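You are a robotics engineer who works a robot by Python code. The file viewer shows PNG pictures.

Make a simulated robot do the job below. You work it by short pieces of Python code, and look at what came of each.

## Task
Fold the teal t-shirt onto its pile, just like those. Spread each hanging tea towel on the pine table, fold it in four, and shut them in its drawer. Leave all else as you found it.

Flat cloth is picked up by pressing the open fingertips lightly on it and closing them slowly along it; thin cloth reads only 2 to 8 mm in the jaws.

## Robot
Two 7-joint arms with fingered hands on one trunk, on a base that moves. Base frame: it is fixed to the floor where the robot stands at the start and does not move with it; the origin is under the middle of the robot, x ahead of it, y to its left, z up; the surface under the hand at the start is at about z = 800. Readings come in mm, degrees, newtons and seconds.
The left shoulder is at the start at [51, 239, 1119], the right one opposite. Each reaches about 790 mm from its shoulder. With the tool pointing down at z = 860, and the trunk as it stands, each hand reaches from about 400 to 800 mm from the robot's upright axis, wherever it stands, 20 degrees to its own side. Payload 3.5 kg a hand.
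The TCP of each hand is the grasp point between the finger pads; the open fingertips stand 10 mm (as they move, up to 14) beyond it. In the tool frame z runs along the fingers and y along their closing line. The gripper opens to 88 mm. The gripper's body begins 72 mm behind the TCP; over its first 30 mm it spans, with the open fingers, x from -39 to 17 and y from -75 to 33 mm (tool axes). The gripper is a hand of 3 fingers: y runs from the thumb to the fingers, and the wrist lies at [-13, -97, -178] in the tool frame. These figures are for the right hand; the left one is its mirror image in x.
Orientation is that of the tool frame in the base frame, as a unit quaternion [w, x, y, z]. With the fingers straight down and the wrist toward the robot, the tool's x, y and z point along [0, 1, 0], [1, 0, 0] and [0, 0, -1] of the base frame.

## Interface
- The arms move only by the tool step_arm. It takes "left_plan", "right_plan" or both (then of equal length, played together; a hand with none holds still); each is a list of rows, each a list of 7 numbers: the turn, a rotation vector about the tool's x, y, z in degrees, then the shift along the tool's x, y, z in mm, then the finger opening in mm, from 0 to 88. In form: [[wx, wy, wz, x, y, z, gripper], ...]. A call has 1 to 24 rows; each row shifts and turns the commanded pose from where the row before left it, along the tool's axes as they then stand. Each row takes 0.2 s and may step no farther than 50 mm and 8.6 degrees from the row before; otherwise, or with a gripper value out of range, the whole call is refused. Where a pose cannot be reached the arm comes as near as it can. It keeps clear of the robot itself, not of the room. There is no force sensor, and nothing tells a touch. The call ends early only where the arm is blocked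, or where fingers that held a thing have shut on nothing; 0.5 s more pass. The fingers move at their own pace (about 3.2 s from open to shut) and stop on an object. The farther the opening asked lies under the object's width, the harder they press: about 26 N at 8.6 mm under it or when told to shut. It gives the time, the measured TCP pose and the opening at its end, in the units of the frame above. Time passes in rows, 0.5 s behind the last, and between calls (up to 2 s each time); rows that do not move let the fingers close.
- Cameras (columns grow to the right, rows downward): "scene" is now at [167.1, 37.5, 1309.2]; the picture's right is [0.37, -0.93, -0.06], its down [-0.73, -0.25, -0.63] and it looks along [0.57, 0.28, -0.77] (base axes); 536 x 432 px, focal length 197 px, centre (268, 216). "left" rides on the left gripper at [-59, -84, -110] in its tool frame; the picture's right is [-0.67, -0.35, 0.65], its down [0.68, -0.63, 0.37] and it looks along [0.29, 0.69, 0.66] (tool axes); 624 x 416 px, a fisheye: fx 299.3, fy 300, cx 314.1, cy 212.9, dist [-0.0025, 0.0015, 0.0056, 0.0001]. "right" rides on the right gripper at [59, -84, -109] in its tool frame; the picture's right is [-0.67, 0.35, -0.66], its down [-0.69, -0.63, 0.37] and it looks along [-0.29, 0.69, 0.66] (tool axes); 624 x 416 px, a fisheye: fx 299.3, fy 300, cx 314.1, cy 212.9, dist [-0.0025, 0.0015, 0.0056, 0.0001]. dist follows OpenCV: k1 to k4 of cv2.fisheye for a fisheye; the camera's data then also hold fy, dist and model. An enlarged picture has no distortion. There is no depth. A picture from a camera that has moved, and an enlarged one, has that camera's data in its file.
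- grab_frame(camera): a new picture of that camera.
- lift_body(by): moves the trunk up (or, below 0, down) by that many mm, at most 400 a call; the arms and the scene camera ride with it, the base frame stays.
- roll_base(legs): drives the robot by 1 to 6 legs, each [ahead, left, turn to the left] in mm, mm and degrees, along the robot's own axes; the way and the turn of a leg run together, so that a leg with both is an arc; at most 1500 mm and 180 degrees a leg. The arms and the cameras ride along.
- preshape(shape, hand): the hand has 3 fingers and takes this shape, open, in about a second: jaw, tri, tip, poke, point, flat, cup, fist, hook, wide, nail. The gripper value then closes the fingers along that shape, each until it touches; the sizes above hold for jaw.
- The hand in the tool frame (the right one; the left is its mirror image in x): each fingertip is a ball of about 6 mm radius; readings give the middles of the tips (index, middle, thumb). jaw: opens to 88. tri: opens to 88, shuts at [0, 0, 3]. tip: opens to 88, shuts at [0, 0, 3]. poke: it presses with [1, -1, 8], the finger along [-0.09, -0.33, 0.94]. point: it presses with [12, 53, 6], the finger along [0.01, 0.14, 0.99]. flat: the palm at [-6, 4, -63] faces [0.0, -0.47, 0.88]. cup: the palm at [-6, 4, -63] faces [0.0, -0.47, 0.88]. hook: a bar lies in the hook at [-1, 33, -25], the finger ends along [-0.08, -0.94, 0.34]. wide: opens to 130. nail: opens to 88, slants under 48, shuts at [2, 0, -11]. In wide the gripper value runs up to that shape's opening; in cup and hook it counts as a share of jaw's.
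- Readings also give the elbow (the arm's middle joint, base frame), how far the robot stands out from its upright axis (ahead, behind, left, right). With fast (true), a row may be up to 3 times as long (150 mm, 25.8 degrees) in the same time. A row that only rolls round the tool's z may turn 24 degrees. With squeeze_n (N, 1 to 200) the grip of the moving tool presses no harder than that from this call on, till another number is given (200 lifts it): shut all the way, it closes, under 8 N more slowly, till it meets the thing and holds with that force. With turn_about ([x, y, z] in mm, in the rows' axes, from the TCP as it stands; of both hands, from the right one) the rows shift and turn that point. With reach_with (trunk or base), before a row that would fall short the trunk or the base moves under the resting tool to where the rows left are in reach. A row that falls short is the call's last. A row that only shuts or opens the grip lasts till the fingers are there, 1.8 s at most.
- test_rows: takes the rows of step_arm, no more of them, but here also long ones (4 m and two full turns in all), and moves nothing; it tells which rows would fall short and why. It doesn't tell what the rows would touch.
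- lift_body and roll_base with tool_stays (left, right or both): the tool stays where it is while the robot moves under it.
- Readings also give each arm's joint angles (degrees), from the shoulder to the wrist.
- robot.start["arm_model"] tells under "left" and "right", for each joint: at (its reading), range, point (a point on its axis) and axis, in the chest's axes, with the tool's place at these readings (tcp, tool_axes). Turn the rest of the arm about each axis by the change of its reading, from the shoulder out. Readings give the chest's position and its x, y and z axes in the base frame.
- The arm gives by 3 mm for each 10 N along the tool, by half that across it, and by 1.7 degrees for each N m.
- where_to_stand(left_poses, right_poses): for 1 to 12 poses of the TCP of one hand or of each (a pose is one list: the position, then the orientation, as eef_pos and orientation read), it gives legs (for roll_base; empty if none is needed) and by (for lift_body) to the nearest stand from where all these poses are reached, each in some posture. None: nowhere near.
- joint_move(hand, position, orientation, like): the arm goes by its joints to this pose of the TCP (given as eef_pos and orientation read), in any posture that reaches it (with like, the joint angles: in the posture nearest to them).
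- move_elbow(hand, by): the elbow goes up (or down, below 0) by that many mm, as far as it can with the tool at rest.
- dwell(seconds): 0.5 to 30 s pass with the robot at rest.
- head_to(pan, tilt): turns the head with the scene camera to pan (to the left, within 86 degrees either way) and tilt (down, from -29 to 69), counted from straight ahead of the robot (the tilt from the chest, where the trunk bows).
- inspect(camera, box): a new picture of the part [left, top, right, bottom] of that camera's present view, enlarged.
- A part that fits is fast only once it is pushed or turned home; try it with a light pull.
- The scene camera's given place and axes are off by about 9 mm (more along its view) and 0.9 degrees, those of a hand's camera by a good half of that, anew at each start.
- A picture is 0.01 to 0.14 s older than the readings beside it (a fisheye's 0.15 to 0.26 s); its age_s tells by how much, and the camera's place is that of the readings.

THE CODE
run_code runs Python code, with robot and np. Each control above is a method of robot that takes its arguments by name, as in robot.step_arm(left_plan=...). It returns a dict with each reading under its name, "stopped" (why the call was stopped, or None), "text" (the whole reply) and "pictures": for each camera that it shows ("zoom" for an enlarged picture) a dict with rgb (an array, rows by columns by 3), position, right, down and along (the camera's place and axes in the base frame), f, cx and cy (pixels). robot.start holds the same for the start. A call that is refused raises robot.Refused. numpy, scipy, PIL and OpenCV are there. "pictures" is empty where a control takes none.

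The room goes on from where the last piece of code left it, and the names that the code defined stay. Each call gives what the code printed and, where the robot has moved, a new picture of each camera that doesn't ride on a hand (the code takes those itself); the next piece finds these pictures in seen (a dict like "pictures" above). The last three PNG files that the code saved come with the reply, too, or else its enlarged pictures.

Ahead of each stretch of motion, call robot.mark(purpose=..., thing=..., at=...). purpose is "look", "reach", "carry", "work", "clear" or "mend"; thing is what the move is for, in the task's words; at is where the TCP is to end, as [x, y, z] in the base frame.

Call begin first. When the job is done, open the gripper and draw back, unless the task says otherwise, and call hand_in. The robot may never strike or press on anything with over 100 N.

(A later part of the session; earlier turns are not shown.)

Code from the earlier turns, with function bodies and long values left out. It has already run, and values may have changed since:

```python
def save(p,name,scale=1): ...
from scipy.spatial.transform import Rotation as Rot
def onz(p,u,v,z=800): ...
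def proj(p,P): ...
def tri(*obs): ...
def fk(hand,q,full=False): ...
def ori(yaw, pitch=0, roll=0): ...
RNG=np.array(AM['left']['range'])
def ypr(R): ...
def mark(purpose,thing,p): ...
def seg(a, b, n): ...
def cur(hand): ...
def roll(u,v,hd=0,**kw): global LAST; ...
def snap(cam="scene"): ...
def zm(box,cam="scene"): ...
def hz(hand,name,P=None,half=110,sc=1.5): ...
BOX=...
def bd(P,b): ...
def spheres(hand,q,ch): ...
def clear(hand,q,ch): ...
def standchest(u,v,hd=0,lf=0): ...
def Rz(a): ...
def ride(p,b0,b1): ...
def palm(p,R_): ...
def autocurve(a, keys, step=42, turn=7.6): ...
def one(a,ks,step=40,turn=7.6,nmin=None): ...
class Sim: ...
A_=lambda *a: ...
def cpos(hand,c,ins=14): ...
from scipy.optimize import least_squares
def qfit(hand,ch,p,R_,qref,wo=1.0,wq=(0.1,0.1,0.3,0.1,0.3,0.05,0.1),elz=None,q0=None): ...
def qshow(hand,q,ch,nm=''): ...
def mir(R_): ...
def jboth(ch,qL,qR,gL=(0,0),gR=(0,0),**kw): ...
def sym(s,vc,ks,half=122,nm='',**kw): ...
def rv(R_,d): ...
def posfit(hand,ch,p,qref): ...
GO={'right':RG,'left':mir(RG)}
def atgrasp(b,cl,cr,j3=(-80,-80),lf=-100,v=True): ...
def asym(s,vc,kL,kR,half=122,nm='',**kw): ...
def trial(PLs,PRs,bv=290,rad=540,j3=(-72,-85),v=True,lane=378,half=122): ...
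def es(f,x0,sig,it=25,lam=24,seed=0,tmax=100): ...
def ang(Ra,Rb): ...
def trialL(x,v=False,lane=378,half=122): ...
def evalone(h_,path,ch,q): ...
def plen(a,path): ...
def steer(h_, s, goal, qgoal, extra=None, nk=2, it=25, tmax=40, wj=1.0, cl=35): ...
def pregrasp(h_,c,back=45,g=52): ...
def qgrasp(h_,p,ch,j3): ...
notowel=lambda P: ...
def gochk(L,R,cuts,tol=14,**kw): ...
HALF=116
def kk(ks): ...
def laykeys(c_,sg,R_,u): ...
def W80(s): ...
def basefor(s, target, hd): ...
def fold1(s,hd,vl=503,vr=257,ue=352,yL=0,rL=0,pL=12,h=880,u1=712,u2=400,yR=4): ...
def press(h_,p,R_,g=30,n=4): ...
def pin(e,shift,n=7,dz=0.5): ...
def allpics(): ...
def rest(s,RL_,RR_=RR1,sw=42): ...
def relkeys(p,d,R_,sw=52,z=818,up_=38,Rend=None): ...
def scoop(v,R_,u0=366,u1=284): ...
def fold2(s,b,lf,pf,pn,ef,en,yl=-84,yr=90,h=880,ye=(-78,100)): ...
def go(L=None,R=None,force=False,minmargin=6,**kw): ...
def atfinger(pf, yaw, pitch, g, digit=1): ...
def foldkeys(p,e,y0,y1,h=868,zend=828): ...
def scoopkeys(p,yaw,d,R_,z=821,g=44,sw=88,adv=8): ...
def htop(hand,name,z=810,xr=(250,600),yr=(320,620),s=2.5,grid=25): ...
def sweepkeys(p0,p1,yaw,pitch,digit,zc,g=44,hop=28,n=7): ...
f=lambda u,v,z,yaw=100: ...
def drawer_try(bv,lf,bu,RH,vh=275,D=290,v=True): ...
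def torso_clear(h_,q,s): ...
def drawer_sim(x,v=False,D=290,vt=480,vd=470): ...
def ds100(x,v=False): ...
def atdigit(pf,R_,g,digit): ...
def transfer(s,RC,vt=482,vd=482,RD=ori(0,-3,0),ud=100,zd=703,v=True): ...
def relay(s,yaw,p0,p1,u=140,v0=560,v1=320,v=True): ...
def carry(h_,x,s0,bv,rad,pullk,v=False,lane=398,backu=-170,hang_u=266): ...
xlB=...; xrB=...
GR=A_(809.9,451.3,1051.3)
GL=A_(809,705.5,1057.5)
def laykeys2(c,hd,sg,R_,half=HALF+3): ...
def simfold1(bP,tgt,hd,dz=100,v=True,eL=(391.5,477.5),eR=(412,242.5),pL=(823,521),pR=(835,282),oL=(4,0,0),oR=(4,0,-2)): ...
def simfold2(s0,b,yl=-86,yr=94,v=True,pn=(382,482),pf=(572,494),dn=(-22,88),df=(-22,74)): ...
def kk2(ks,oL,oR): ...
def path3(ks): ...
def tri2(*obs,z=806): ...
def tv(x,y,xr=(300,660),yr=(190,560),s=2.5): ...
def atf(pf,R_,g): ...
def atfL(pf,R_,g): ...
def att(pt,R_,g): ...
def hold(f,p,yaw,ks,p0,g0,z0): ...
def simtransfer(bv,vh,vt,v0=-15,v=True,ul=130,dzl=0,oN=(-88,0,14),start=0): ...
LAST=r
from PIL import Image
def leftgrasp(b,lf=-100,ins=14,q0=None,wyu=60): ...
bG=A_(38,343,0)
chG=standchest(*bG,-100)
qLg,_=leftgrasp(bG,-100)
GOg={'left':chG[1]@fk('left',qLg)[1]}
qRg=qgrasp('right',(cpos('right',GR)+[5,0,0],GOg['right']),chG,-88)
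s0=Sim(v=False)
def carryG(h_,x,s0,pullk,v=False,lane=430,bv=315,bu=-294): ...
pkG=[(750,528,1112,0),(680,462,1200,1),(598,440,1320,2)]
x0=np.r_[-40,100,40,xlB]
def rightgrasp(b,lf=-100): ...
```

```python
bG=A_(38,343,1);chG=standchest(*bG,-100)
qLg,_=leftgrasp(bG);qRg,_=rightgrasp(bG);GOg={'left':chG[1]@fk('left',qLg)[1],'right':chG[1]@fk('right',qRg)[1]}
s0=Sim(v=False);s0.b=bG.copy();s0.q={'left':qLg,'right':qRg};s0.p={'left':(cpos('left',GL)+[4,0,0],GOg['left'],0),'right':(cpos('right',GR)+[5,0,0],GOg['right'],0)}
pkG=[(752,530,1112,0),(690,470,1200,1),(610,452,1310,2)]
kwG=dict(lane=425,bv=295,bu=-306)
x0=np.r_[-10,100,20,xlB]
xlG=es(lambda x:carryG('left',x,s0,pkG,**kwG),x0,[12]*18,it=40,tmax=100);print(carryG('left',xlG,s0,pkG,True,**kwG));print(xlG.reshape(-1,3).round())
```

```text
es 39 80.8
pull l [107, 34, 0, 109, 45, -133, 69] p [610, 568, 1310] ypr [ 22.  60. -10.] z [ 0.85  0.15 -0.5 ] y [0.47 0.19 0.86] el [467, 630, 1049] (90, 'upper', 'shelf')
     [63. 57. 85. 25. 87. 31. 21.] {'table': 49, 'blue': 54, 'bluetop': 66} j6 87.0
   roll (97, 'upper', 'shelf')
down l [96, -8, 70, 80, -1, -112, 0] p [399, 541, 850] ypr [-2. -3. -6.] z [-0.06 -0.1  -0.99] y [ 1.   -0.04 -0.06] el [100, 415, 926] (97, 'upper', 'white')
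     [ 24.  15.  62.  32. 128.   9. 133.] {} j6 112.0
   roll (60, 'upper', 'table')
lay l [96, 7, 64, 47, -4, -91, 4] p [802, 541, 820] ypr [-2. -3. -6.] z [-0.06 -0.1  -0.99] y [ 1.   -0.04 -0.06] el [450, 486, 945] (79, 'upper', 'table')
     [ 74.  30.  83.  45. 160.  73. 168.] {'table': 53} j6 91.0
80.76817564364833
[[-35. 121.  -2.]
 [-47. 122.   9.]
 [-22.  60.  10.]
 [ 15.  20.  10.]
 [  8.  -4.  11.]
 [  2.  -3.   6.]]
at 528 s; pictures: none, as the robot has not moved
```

```python
x0=np.r_[40,100,-30,xrB]
xrG=es(lambda x:carryG('right',x,s0,pkG,**kwG),x0,[12]*18,it=40,tmax=100);print(carryG('right',xrG,s0,pkG,True,**kwG));print(xrG.reshape(-1,3).round())
```

```text
es 39 23.5
pull r [129, 61, -56, 110, 50, -75, 103] p [610, 336, 1310] ypr [ 6. 69. 21.] z [ 0.83  0.44 -0.34] y [0.36 0.04 0.93] el [411, -19, 1161] (139, 'upper', 'hump')
     [41. 49. 69. 33. 88. 89. 27.] {'pile': 54, 'hump': 41} j6 43.0
   roll (166, 'upper', 'hump')
down r [111, 34, -81, 71, 84, -74, 93] p [399, 309, 850] ypr [0. 2. 8.] z [ 0.03  0.15 -0.99] y [1.   0.   0.03] el [132, 36, 1037] (61, 'palm', 'pile')
     [49. 57. 66. 13. 80. 73. 45.] {'pile': 61} j6 71.0
   roll (59, 'palm', 'pile')
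lay r [109, 16, -76, 29, 88, -62, 62] p [802, 309, 820] ypr [0. 2. 8.] z [ 0.03  0.15 -0.99] y [1.   0.   0.03] el [453, 124, 1003] (52, 'upper', 'hump')
     [ 61.  39.  71.  27.  76. 102. 110.] {'pile': 66, 'hump': 52} j6 62.0
23.505006743935244
[[ 50.  82. -17.]
 [ 18.  78.  14.]
 [  6.  69.  21.]
 [  6.  64.  22.]
 [  4.  54.  20.]
 [  0.   2.   8.]]
at 528 s; pictures: none, as the robot has not moved
```

```python
def carryG(h_,x,s0,pullk,v=False,lane=430,bv=315,bu=-294,ret=False):
    sg=1 if h_=='left' else -1;O=[(mir(ori(*a)) if h_=='left' else ori(*a)) for a in np.reshape(x,(-1,3))]
    s=Sim(s0);pen=0
    need=lambda kk:{'shelf':50,'post2':40,'blue':35,'pile':25,'hump':25,'white':35,'flour':45}.get(kk,30)
    def k(ks,nm,j3max=None):
        nonlocal pen
        P=one(s.p[h_],[(A_(u,c_+sg*HALF,z),O[i],0) for u,c_,z,i in ks],step=55,turn=11);e=evalone(h_,P,s.ch(),s.q[h_]);s.q.update(e['q']);s.p[h_]=P[-1]
        Q=np.array(e['Q'][h_]);M=np.minimum(Q-RNG[:,0],RNG[:,1]-Q)[1:].min(0)
        pen+=10*e['err']+2*np.maximum(0,A_(15,15,15,12,20,24,12)-M).sum()+sum(max(0,need(kk)-x_) for kk,x_ in e['W'].items())+max(0,35-np.abs(Q[:,5]).min())
        pen+=max(0,max(35-(HALF+sg*(R_@[-59*sg,-84,-112])[1]) for p,R_,g in P))
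        if j3max is not None: pen+=1.0*max(0,Q[-1,2]-j3max)
        if v: qshow(h_,s.q[h_],s.ch(),nm);print('    ',M.round(),{k:round(x) for k,x in e['W'].items() if x<70},'j6',np.abs(Q[:,5]).min().round())
    def mv(b):
        nonlocal pen
        b0=s.b.copy();s.b=np.array(b,float);s.p[h_]=ride(s.p[h_],b0,s.b)
        w=min(clear(h_,s.q[h_],standchest(*(b0*(1-t)+s.b*t),s.lf)) for t in (.15,.4,.7,1));pen+=max(0,need(w[2])-w[0])
        if v: print('   roll',w)
    k(pullk,'pull',-10)
    mv((bu,bv,0));k([(245,lane-8,1165,3),(335,lane,990,4),(bu+705,lane,850,5)],'down',-30);mv((20,bv,0));k([(760,lane,821,5),(802,lane,820,5)],'lay')
    Os=[s0.p[h_][1]]+O;rot=sum(ang(a,b) for a,b in zip(Os,Os[1:]));Re=ori(0,1,8)
    return s if ret else pen+0.15*rot+0.6*ang(O[5],mir(Re) if h_=='left' else Re)
pkG=[(755,530,1112,0),(700,470,1200,1),(650,445,1305,2)]
kwG=dict(lane=425,bv=295,bu=-335)
x0=np.r_[-35,115,5,-35,100,10,-20,65,10,-5,50,12,-8,15,6,-5,-3,4]
xlG=es(lambda x:carryG('left',x,s0,pkG,**kwG),x0,[10]*18,it=60,tmax=110);print(carryG('left',xlG,s0,pkG,True,**kwG));print(xlG.reshape(-1,3).round())
print(carryG('right',xrG,s0,pkG,True,**kwG))
```

```text
es 59 81.0
pull l [103, 45, -11, 107, 42, -113, 72] p [650, 561, 1305] ypr [ 20.  64. -10.] z [ 0.9   0.14 -0.42] y [0.41 0.15 0.9 ] el [452, 684, 1046] (51, 'upper', 'shelf')
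     [67. 68. 88. 30. 91. 51. 25.] {'table': 56, 'shelf': 51, 'blue': 59, 'bluetop': 68} j6 85.0
   roll (57, 'upper', 'shelf')
down l [80, 34, -16, 70, 72, -127, 55] p [370, 541, 850] ypr [ -3. -13.  14.] z [-0.2   0.25 -0.95] y [ 0.97 -0.06 -0.22] el [76, 611, 912] (26, 'upper', 'white')
     [ 82.  57. 131.  17.  88.  26.  94.] {'post2': 41, 'white': 26, 'flour': 60} j6 121.0
   roll (41, 'upper', 'white')
lay l [99, 26, -25, 21, 55, -89, 26] p [802, 541, 820] ypr [ -3. -13.  14.] z [-0.2   0.25 -0.95] y [ 0.97 -0.06 -0.22] el [459, 538, 992] (82, 'palm', 'wall')
     [ 71.  49. 122.  19. 109.  75. 146.] {'table': 60} j6 89.0
80.99322191277943
[[-44. 129.  14.]
 [-38. 125.   3.]
 [-20.  64.  10.]
 [ -8.  51.   5.]
 [  8.   8. -20.]
 [  3. -13. -14.]]
pull r [128, 61, -59, 104, 45, -65, 101] p [650, 329, 1305] ypr [ 6. 69. 21.] z [ 0.83  0.44 -0.34] y [0.36 0.04 0.93] el [414, -20, 1156] (138, 'upper', 'hump')
     [42. 49. 69. 37. 88. 99. 28.] {'pile': 54, 'hump': 42} j6 42.0
   roll (166, 'upper', 'hump')
down r [111, 34, -81, 71, 84, -73, 93] p [370, 309, 850] ypr [0. 2. 8.] z [ 0.03  0.15 -0.99] y [1.   0.   0.03] el [103, 36, 1039] (69, 'palm', 'pile')
     [50. 57. 66. 20. 80. 82. 47.] {'pile': 69} j6 70.0
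   roll (59, 'palm', 'pile')
lay r [109, 16, -76, 30, 88, -62, 62] p [802, 309, 820] ypr [0. 2. 8.] z [ 0.03  0.15 -0.99] y [1.   0.   0.03] el [453, 124, 1003] (52, 'upper', 'hump')
     [ 61.  39.  71.  28.  76. 102. 110.] {'pile': 66, 'hump': 52} j6 62.0
23.505006743935244
at 528 s; pictures: none, as the robot has not moved
```

```python
s=Sim();p0,R0,_=cur('right');e=p0+[14,0,1]
Rpush=seg((p0,R0,0),(e,R0,0),3)+[(e+[-1,0,0],R0,16),(e+[-6,0,3],R0,30),(e+[-6,0,3],R0,30)]
s.arms(None,Rpush,'push')
def preG(h_,c,back=60,dz=0,g=54): return (cpos(h_,c,15)+[3,0,dz]-GOg[h_][:,2]*back,GOg[h_],g)
goal={};qg={}
for h_,c,q0_ in (('left',GL,qLg),('right',GR,qRg)):
    pg=preG(h_,c,60,32);c_,C_=chG
    qq=qfit(h_,chG,pg[0],pg[1],q0_,wo=3,wq=(.02,.02,.3,.02,.02,.02,.5));qshow(h_,qq,chG,'pre')
    P_,O_=fk(h_,qq);pg=(pg[0],C_@O_,pg[2]);qg[h_]=qq;goal[h_]=ride(pg,bG,s.b);print(goal[h_][0].round(),ang(pg[1],GOg[h_]))
k0=[(e+[-8,0,3]-R0[:,2]*55,R0,32),(A_(207,240,760),ori(6,27,38),34)]
_,R0_=s.keys(None,k0,'off handle');print(W80(s))
kR=steer('right',s,goal['right'],qg['right'],nk=2,tmax=45,cl=25)
kL=steer('left',s,goal['left'],qg['left'],nk=2,tmax=45)
for k_ in kR+kL: print(k_[0].round(),ypr(k_[1]).round())
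```

```text
push[6]: err 0.0 margin 26 dq 2 clear (36, 'table') aa 234 | l [67, 101, -39, 111, 96, -40, 32] el [1, 579, 1068] | r [73, 6, -82, 88, -2, -73, 145] el [156, -118, 814]
pre l [83, 70, -73, 65, -83, -86, 154] p [765, 689, 1068] ypr [-114.   29.  135.] z [0.79 0.02 0.61] y [-0.36 -0.8   0.49] el [375, 800, 986] (52, 'wrist', 'bluetop')
[ 522.  395. 1068.] 0.599599530739012
pre r [117, 34, -103, 68, -58, -68, 136] p [762, 443, 1078] ypr [ 129.   34. -115.] z [0.85 0.39 0.35] y [-0.53  0.65  0.55] el [478, 98, 1059] (83, 'fore', 'pile')
[ 516.  150. 1078.] 0.8326978252570368
off handle[4]: err 0.0 margin 28 dq 9 clear (48, 'table') aa 184 | l [67, 101, -39, 111, 96, -40, 32] el [1, 579, 1068] | r [68, 14, -80, 116, 7, -93, 138] el [153, -168, 801]
{'table': 48}
es 24 32.3
right {'err': np.float64(0.0), 'margin': 30, 'dq': 9, 'clear': ('hump', 28)} len 461 rot 115 end [117, 34, -103, 68, -58, -68, 136] min|j6| 66.0
es 24 24.3
left {'err': np.float64(0.0), 'margin': 18, 'dq': 18, 'clear': ('table', 53)} len 191 rot 137 end [83, 70, -74, 65, -83, -86, 154] min|j6| 46.0
[241. 236. 779.] [28. 60.  6.]
[ 416.  156. 1001.] [ 65.  70. -39.]
[ 516.  150. 1078.] [ 128.   34. -115.]
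[ 433.  363. 1009.] [-11.  36.  25.]
[ 459.  362. 1020.] [-34.  59.  75.]
[ 522.  395. 1068.] [-115.   29.  135.]
at 528 s; pictures: none, as the robot has not moved
```

```python
def tipclear(P):
    w={}
    for p,R_,g in P:
        X=np.array([np.array(p)+R_@A_(0,d*(g/2+6+b),3-t) for d in (1,-1) for t,b in ((0,0),(40,18))])
        for k,b in BOX.items(): w[k]=min(w.get(k,1e9),bd(X,b).min()-8)
    return {k:round(x) for k,x in w.items() if x<60}
def pair(aL,aR,kL,kR,step=44,turn=8):
    nL=np.ceil(autocurve(aL,kL,step,turn)).astype(int);nR=np.ceil(autocurve(aR,kR,step,turn)).astype(int);n=max(nL.sum(),nR.sum())
    while nL.sum()<n: nL[np.argmin(nL)]+=1
    while nR.sum()<n: nR[np.argmin(nR)]+=1
    return one(aL,kL,step=step,turn=turn,nmin=nL),one(aR,kR,step=step,turn=turn,nmin=nR)
s=Sim();s.arms(None,Rpush,'push')
kR2=[(kR[0][0]+[-12,0,22],kR[0][1],kR[0][2])]+kR[1:]
L1_,R1_=pair(s.p['left'],s.p['right'],kL,k0+kR2)
s.arms(L1_,R1_,'ready');print(W80(s),tipclear(L1_),tipclear(R1_[3:]))
s.body(bG,nm='roll',n=10)
gL=(cpos('left',GL,16)+[3,0,0],GOg['left'],48);gR=(cpos('right',GR)+[5,0,0],GOg['right'],46)
s.keys([preG('left',GL,35,0,52),gL],[preG('right',GR,35,0,48),gR],'in',step=22);print(W80(s))
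```

```text
push[6]: err 0.0 margin 26 dq 2 clear (36, 'table') aa 234 | l [67, 101, -39, 111, 96, -40, 32] el [1, 579, 1068] | r [73, 6, -82, 88, -2, -73, 145] el [156, -118, 814]
ready[23]: err 0.0 margin 18 dq 13 clear (27, 'hump') aa 79 | l [83, 70, -73, 65, -83, -86, 154] el [133, 512, 986] | r [117, 34, -103, 68, -58, -68, 136] el [229, -192, 1059]
{'table': 48, 'pile': 42, 'hump': 27} {} {'table': 28, 'pile': 42, 'hump': 20}
roll: err 0.0 margin 18 dq 0 clear (28, 'wrist', 'hump') aa 999 | l [83, 70, -73, 65, -83, -86, 154] el [375, 800, 986] | r [117, 34, -103, 68, -58, -68, 136] el [478, 98, 1059]
in[4]: err 0.1 margin 8 dq 13 clear (40, 'bluetop') aa 259 | l [88, 58, -75, 43, -87, -87, 164] el [417, 751, 977] | r [114, 18, -106, 36, -66, -66, 153] el [476, 173, 1019]
{'table': 45, 'blue': 45, 'bluetop': 40}
at 528 s; pictures: none, as the robot has not moved
```

```python
s=Sim();s.arms(None,Rpush,'push')
kR2=[(kR[0][0]+[-14,0,30],kR[0][1],kR[0][2]),(kR[1][0]+[-18,8,6],kR[1][1],kR[1][2]),kR[2]]
L1_,R1_=pair(s.p['left'],s.p['right'],kL,k0+kR2)
s.arms(L1_,R1_,'ready');print(W80(s),tipclear(L1_),tipclear(R1_[3:]))
mark('work','drawer',e);go(None,Rpush,quiet=True)
mark('reach','green hanging tea towel',cpos('right',GR))
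gochk(L1_,R1_,[11])
p=snap();save(p,'a.png',2)
```

```text
push[6]: err 0.0 margin 26 dq 2 clear (36, 'table') aa 234 | l [67, 101, -39, 111, 96, -40, 32] el [1, 579, 1068] | r [73, 6, -82, 88, -2, -73, 145] el [156, -118, 814]
ready[23]: err 0.0 margin 18 dq 13 clear (28, 'hump') aa 72 | l [83, 70, -73, 65, -83, -86, 154] el [133, 512, 986] | r [116, 34, -102, 68, -59, -68, 135] el [229, -192, 1057]
{'table': 48, 'pile': 42, 'hump': 28} {} {'table': 39, 'pile': 58, 'hump': 37}
row 11 dev {'left': [0, 0, 1, 1, 1, -1, 0], 'right': [1, 0, 0, 1, 1, -2, 1]}
t 537.8 stopped None | base [-209.   58.] 0.3 chest [-137.   61. 1004.] tilt 19.7
  left [ 522.8  394.8 1066.6] ypr [-114.9   29.1  134.4] open 52.3 elbow [128. 513. 985.] q [84, 70, -73, 65, -84, -85, 153] ('err', array([ 1. , -0.6, -1.2]))
  right [ 514.7  149.6 1077.6] ypr [ 128.3   33.6 -114.8] open 52.3 elbow [ 220. -194. 1056.] q [117, 35, -101, 68, -60, -67, 135] ('err', array([-1. , -0.4, -0. ]))
  >> ["left joints allow a turn about the tool's z of: [70.0, -20.0]", "right joints allow a turn about the tool's z of: [70.0, -100.0]"]
row 23 dev {'left': [-1, 2, 1, 3, 0, 1, -1], 'right': [1, 2, 0, 4, 2, 0, -3]}
at 538 s; pictures: scene, a.png
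```

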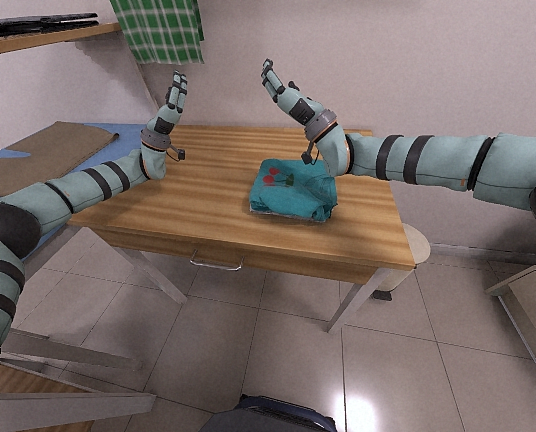

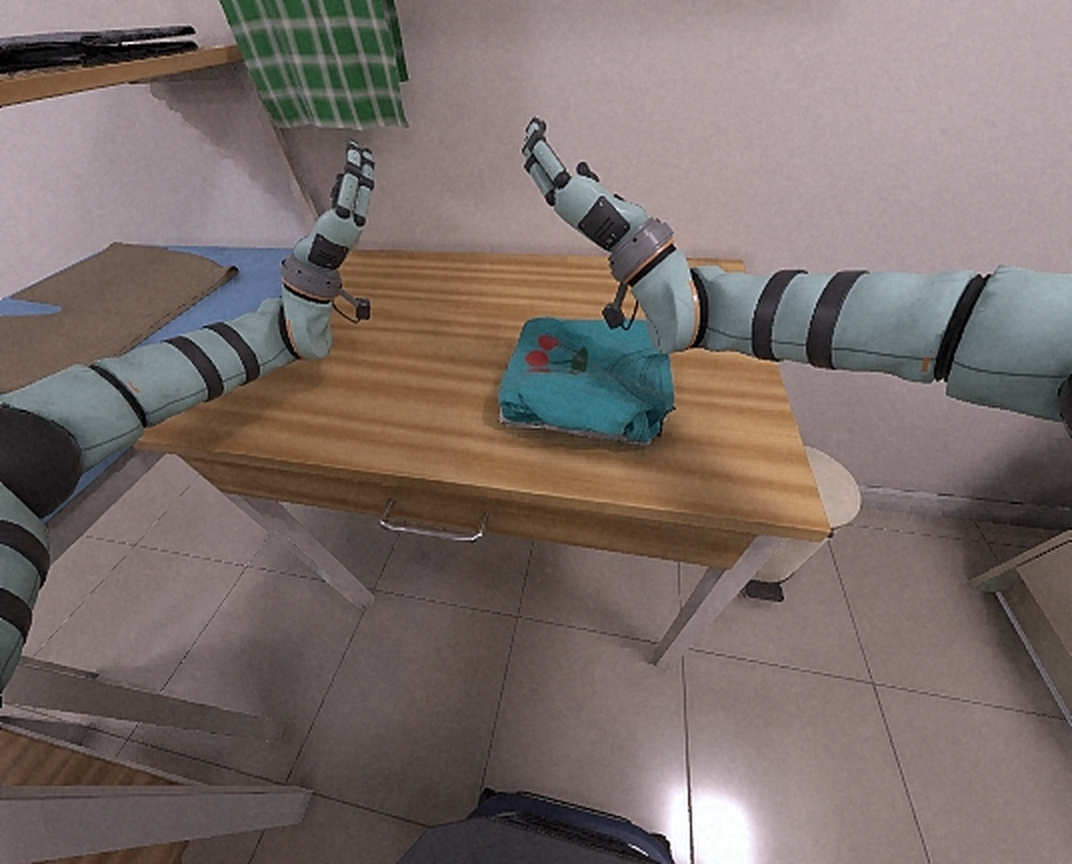

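```python
print('white foot',onz(p,306/2,790/2,0).round(),onz(p,306/2,818/2,0).round(),'post foot',onz(p,265/2,730/2,0).round(),'table leg',onz(p,372/2,602/2,0).round())
for zz in (150,250,350): print(zz,[onz(p,x/2,y/2,zz).round() for x,y in ((400,862),(485,795),(672,850))])
zprev=zm([110,10,230,80]);save(zprev,'a.png',1.5);print(proj(zprev,GL)*1.5,proj(zprev,GR)*1.5)
s=Sim();s.body(bG,nm='roll',n=10)
```

```text
white foot [-80. 666.   0.] [-121.  639.    0.] post foot [  0. 835.   0.] table leg [337. 710.   0.]
150 [array([-118.,  362.,  150.]), array([ -1., 233., 150.]), array([  -5., -118.,  150.])]
250 [array([-102.,  334.,  250.]), array([  4., 218., 250.]), array([  -0., -100.,  250.])]
350 [array([-86., 307., 350.]), array([  8., 203., 350.]), array([  5., -81., 350.])]
[184.43807808 424.43265308] [632.16073937 423.49513136]
roll: err 0.0 margin 18 dq 0 clear (28, 'wrist', 'hump') aa 999 | l [83, 70, -73, 65, -84, -86, 154] el [375, 800, 986] | r [116, 34, -101, 68, -60, -67, 135] el [479, 97, 1055]
at 538 s; pictures: a.png
```

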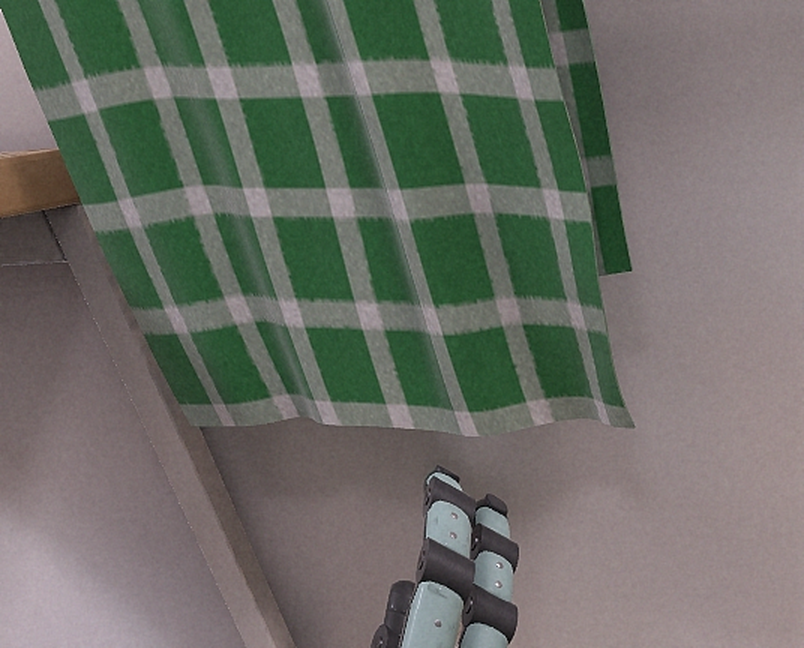

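```python
zf=zm([60,330,200,432]);zf['rgb']=np.clip(255*(zf['rgb']/255.)**0.7,0,255).astype(np.uint8);save(zf,'a.png',1.5)
zb=zm([180,370,360,432]);zb['rgb']=np.clip(255*(zb['rgb']/255.)**0.6,0,255).astype(np.uint8);save(zb,'b.png',1.8)
print(LAST['stands out'],robot.start['stands out'],[k for k in robot.start])
pr=snap('right');pl=snap('left');Image.fromarray(np.hstack([pl['rgb'],pr['rgb']])).save('c.png')
```

```text
[760.0, 260.0, 520.0, 330.0] [470.0, 230.0, 590.0, 330.0] ['stopped', 'text', 't', 'left_eef_pos', 'left_orientation', 'left_opening', 'left_shape', 'left_fingertips', 'left_joint angles', 'left_elbow', 'right_eef_pos', 'right_orientation', 'right_opening', 'right_shape', 'right_fingertips', 'right_joint angles', 'right_elbow', 'trunk travel left (down, up)', 'robot x, y, heading', 'stands out', 'chest position', 'chest axes', 'head pan, tilt', 'pictures', 'arm_model']
at 538 s; pictures: a.png, b.png, c.png
```

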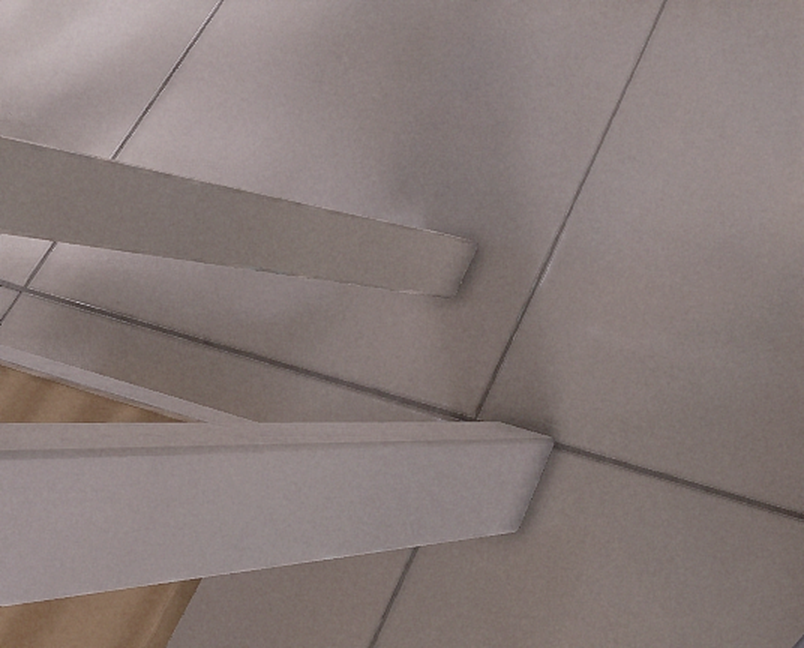

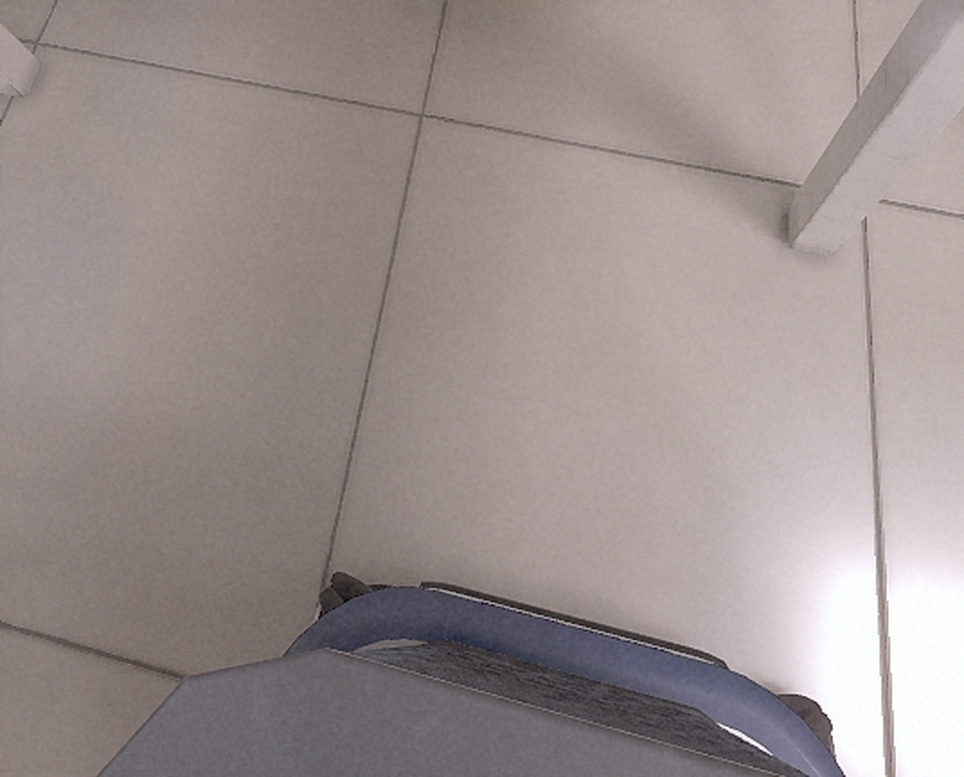

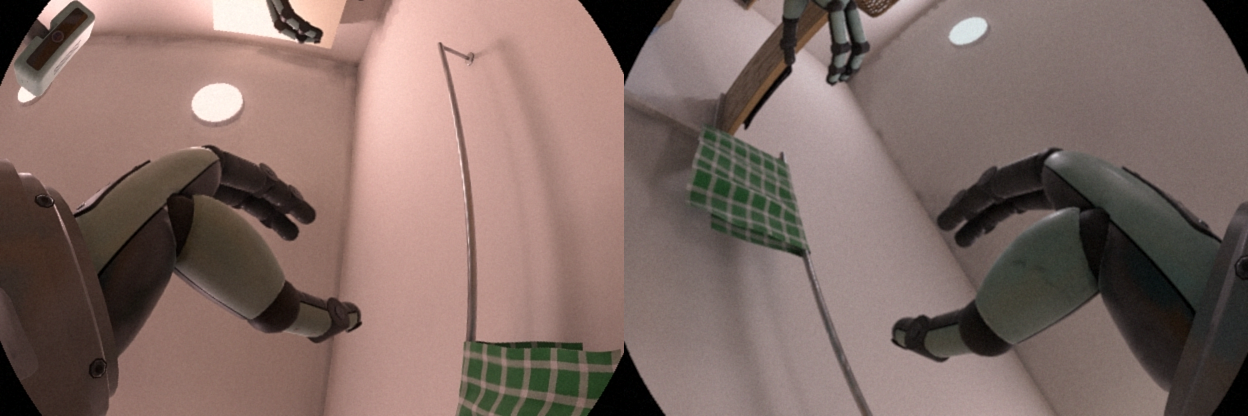

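```python
print('foot',[onz(zf,x/1.5,y/1.5,0).round() for x,y in ((553,438),(517,532))])
for zz in (80,130,200): print(zz,[onz(zb,x/1.8,y/1.8,zz).round() for x,y in ((330,575),(318,610),(286,655),(830,715),(843,775),(420,588))])
```

```text
foot [array([-78., 650.,   0.]), array([-132.,  647.,    0.])]
80 [array([  5., 251.,  80.]), array([-16., 254.,  80.]), array([-45., 271.,  80.]), array([   3., -127.,   80.]), array([ -25., -135.,   80.]), array([ 11., 179.,  80.])]
130 [array([  7., 243., 130.]), array([-13., 246., 130.]), array([-41., 262., 130.]), array([   5., -118.,  130.]), array([ -22., -126.,  130.]), array([ 13., 175., 130.])]
200 [array([ 10., 232., 200.]), array([ -9., 235., 200.]), array([-35., 250., 200.]), array([   8., -105.,  200.]), array([ -18., -113.,  200.]), array([ 15., 168., 200.])]
at 538 s; pictures: none, as the robot has not moved
```

```python
mark('reach','green hanging tea towel',cpos('right',GR))
r=roll(*bG)
r=robot.head_to(pan=12,tilt=8);LAST=r
p=snap();save(p,'a.png',2)
zL=hz('left','b.png',P=GL,half=90,sc=1.2);zR=hz('right','c.png',P=GR,half=90,sc=1.2)
print(proj(p,GL)*2,proj(p,GR)*2,proj(zL,GL)*1.2,proj(zR,GR)*1.2)
```

```text
t 540.6 stopped None | base [ 36. 343.] 0.8 chest [ 114.  347. 1003.] tilt 19.7
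  left [ 769.9  687.8 1065.3] ypr [-114.4   29.2  134.5] open 52.3 elbow [374. 801. 985.] q [84, 70, -73, 65, -84, -85, 153] ('err', array([0., 0., 0.]))
  right [ 764.7  442.5 1076.2] ypr [ 128.9   33.6 -114.7] open 52.3 elbow [ 473.   96. 1056.] q [117, 35, -101, 68, -60, -67, 135] ('err', array([0., 0., 0.]))
[382.33694227 357.73178824] [554.67682031 362.25569169] [305.03156509 308.25326403] [470.28097196 296.1960964 ]
at 542 s; pictures: scene, a.png, b.png, c.png
```

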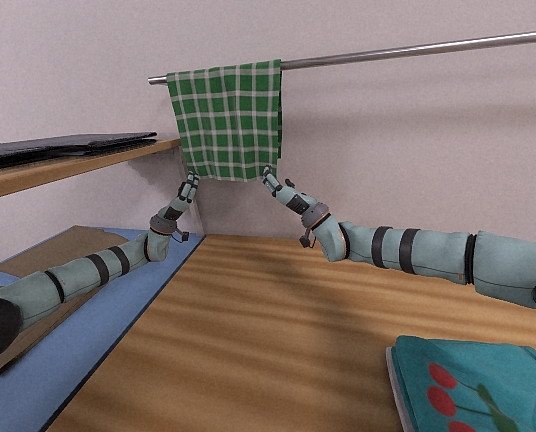

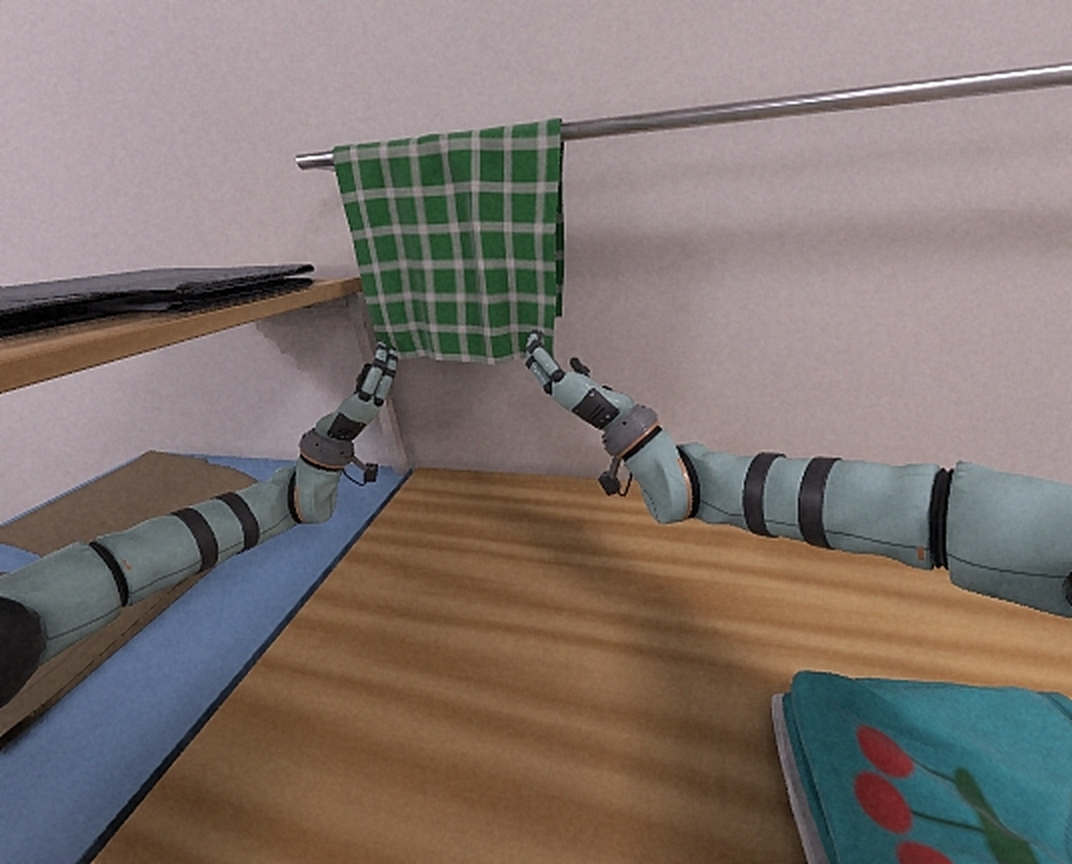

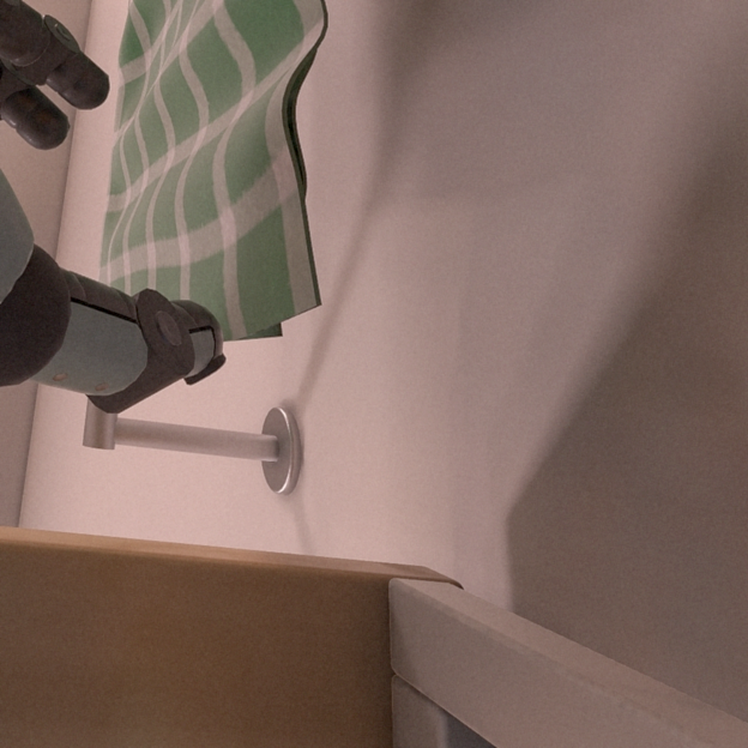

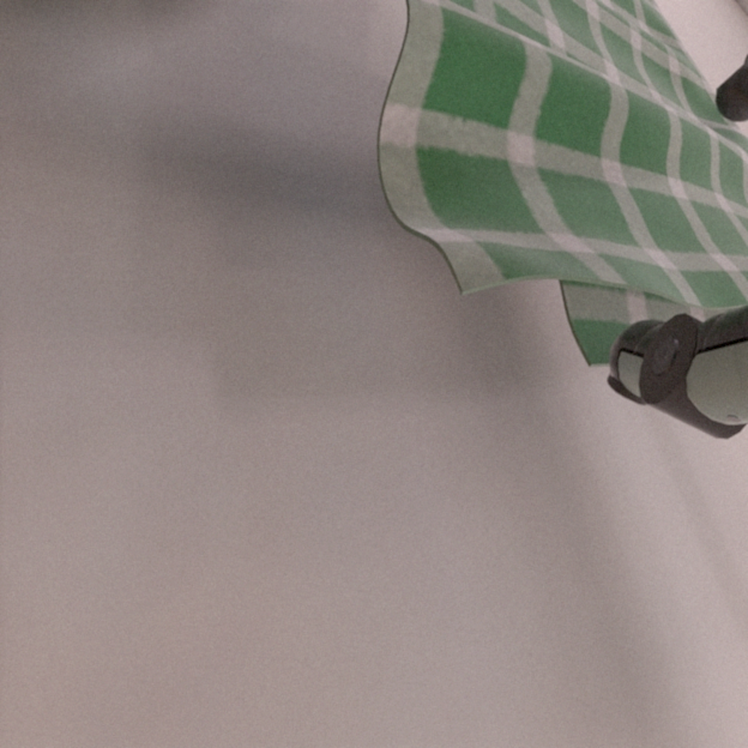

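```python
zs1=zm([175,150,295,200]);save(zs1,'a.png',2)
print('GL',tri((zprev,188/1.5,426/1.5),(zL,319/1.2,305/1.2)))
print('GL stripe1 hem',tri((zprev,228/1.5,424/1.5),(zL,300/1.2,175/1.2)))
print('GR',tri((zprev,634/1.5,427/1.5),(zR,463/1.2,293/1.2)))
print('GR stripe1 hem',tri((zprev,606/1.5,424/1.5),(zR,433/1.2,238/1.2)))
print('GR stripe2 hem',tri((zprev,545/1.5,423/1.5),(zR,381/1.2,124/1.2)))
print('rear R',tri((zprev,632/1.5,271/1.5),(zR,588/1.2,366/1.2)))
pl=snap('left');pr=snap('right');Image.fromarray(np.vstack([pl['rgb'],pr['rgb']])).resize((936,1248)).save('b.png')
```

```text
GL (array([ 811.1,  705. , 1056.3]), [0.4, 0.4])
GL stripe1 hem (array([ 807.8,  678.6, 1057.3]), [0.2, 0.2])
GR (array([ 810.1,  451.5, 1049.7]), [0.6, 0.6])
GR stripe1 hem (array([ 813.9,  467.9, 1050.6]), [0.4, 0.4])
GR stripe2 hem (array([ 818.7,  504.5, 1050.6]), [1.0, 1.0])
rear R (array([ 829.9,  443. , 1105.8]), [0.7, 0.7])
at 542 s; pictures: a.png, b.png
```

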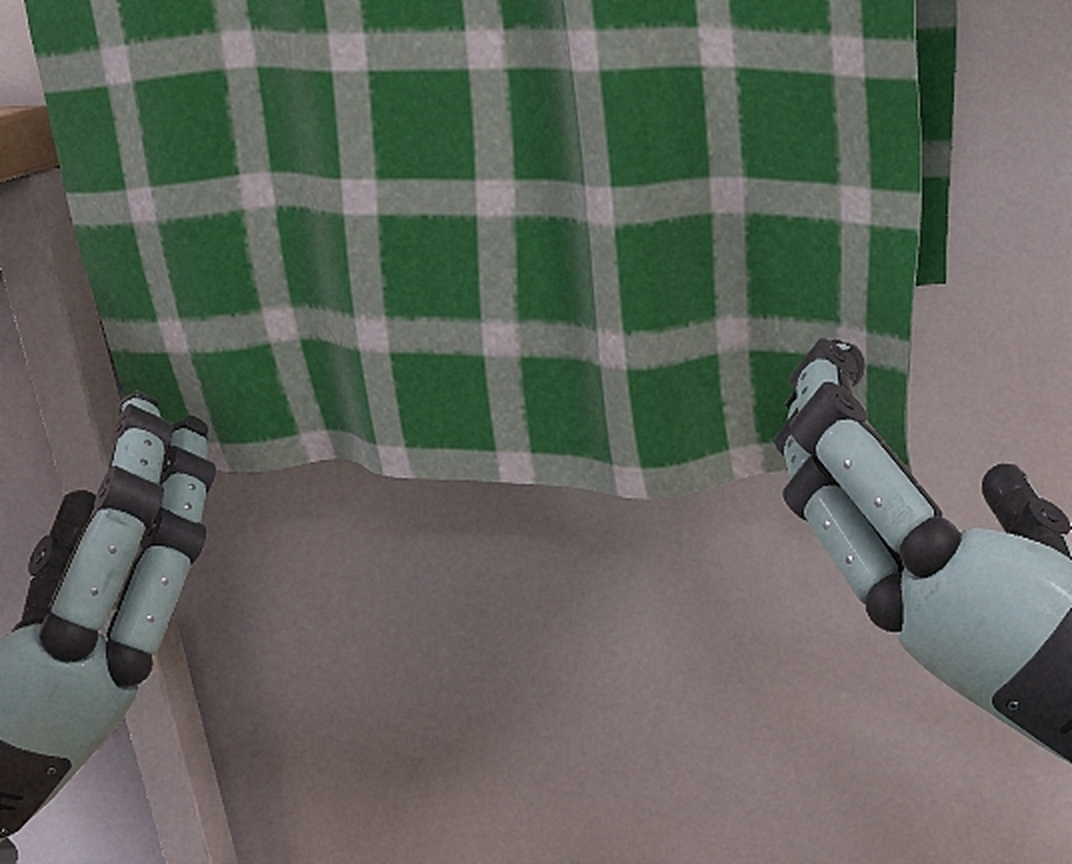

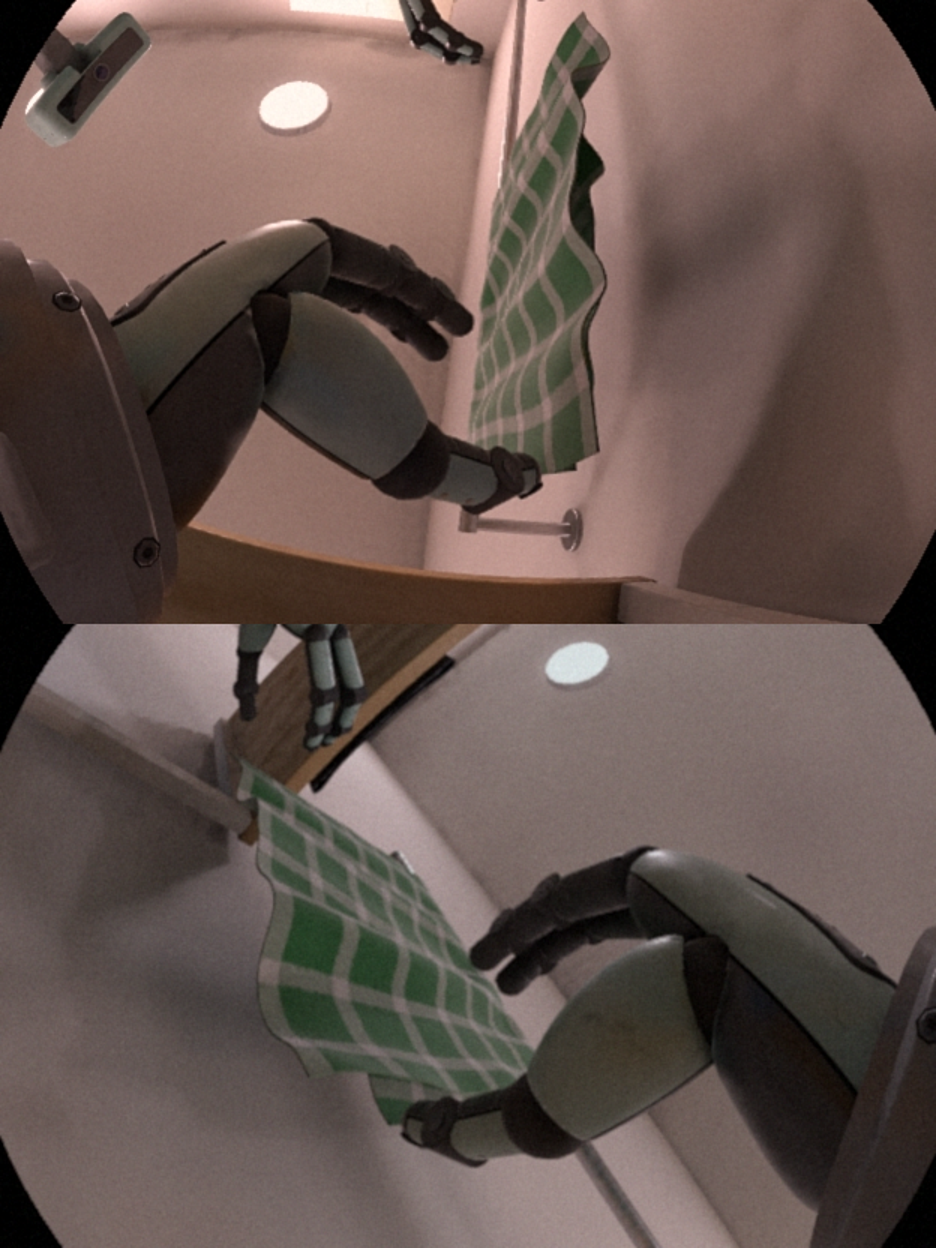

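```python
GL=A_(811.1,705,1056.3);GR=A_(810.1,451.5,1049.7)
gL=(A_(813,686.5,1072),GOg['left'],54);gR=(A_(816,466,1064),GOg['right'],46)
s=Sim();Lg,Rg=s.keys([(A_(790,688,1061),GOg['left'],58),gL],[(A_(791,454,1063),GOg['right'],48),gR],'in',step=22,nmin=[2,3]);print(W80(s))
mark('reach','green hanging tea towel',gR[0])
go(Lg,Rg,minmargin=2)
zL=hz('left','a.png',half=90,sc=1.1);zR=hz('right','b.png',half=90,sc=1.1)
save(zm([175,150,295,200]),'c.png',1.6)
```

```text
in[5]: err 0.1 margin 7 dq 10 clear (48, 'bluetop') aa 256 | l [88, 57, -74, 41, -87, -88, 165] el [418, 746, 975] | r [113, 16, -105, 31, -69, -66, 156] el [470, 182, 1011]
{'table': 55, 'blue': 55, 'bluetop': 48}
t 543.8 stopped None | base [ 36. 343.] 0.8 chest [ 113.  346. 1004.] tilt 19.7
  left [ 812.9  685.7 1073.2] ypr [-113.5   29.1  134.5] open 52.8 elbow [411. 757. 978.] q [89, 60, -74, 46, -88, -85, 162] ('err', array([-0.1, -0.8,  1.2]))
  right [ 814.4  465.1 1064.9] ypr [ 128.4   33.6 -114.9] open 46.1 elbow [ 472.  168. 1019.] q [114, 19, -103, 37, -68, -66, 152] ('err', array([-1.6, -0.9,  0.9]))
  >> ["left joints allow a turn about the tool's z of: [70.0, -10.0]", "right joints allow a turn about the tool's z of: [20.0, -100.0]"]
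at 544 s; pictures: scene, a.png, b.png, c.png
```

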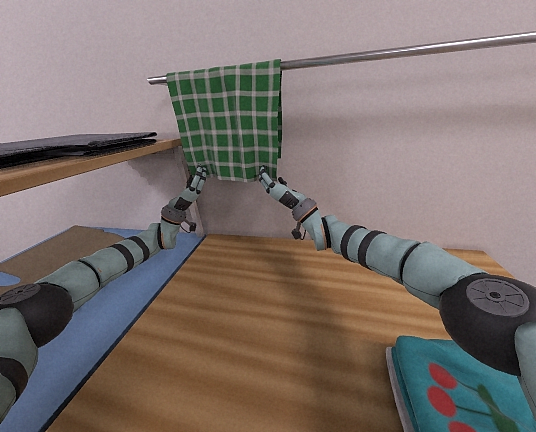

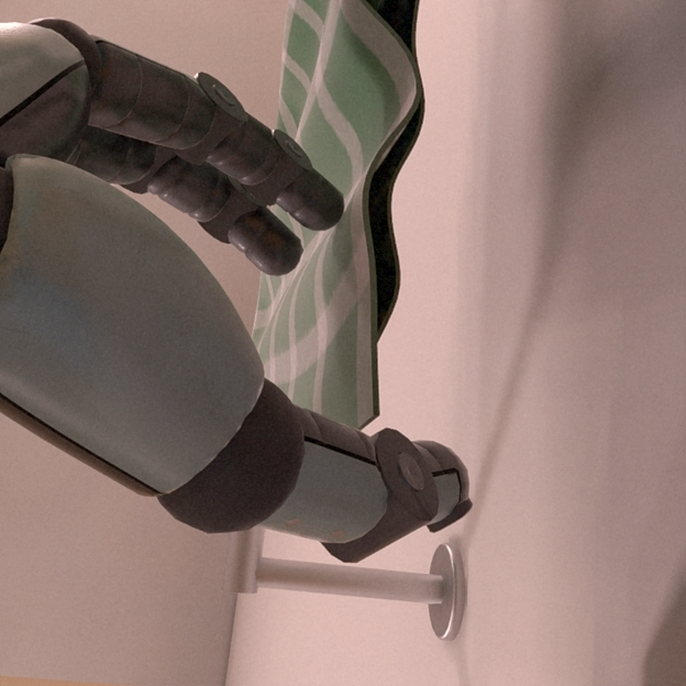

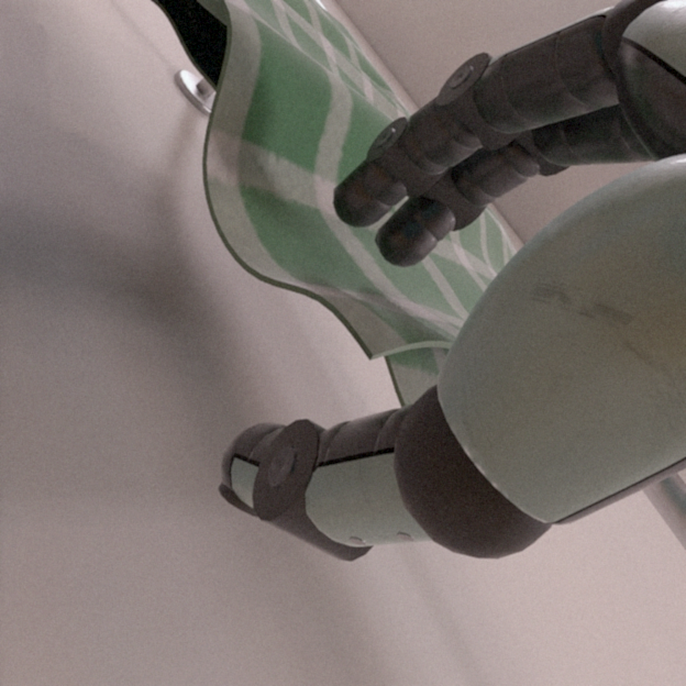

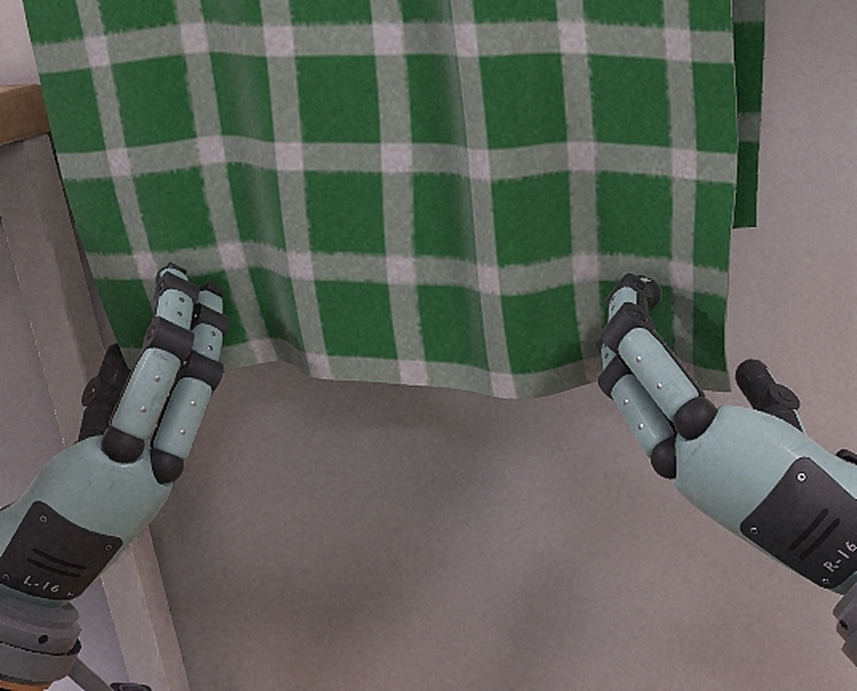

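```python
aL,aR=cur('left'),cur('right')
go([(aL[0],aL[1],0)]*2,[(aR[0],aR[1],0)]*2,force=True)
zL=hz('left','a.png',half=70,sc=1.1);zR=hz('right','b.png',half=70,sc=1.1)
save(zm([175,150,295,200]),'c.png',1.6)
```

```text
t 547.6 stopped None | base [ 36. 343.] 0.8 chest [ 113.  346. 1003.] tilt 19.7
  left [ 811.6  685.6 1072.7] ypr [-113.6   29.2  134.4] open 0.0 elbow [410. 759. 978.] q [89, 60, -74, 47, -88, -85, 161] ('err', array([-1.4, -0.9,  0.7]))
  right [ 814.5  465.1 1065. ] ypr [ 128.4   33.4 -114.8] open 0.0 elbow [ 472.  168. 1019.] q [114, 19, -103, 37, -68, -66, 152] ('err', array([-1.5, -0.9,  1. ]))
  >> ["left joints allow a turn about the tool's z of: [70.0, -10.0]", "right joints allow a turn about the tool's z of: [20.0, -100.0]"]
at 548 s; pictures: scene, a.png, b.png, c.png
```

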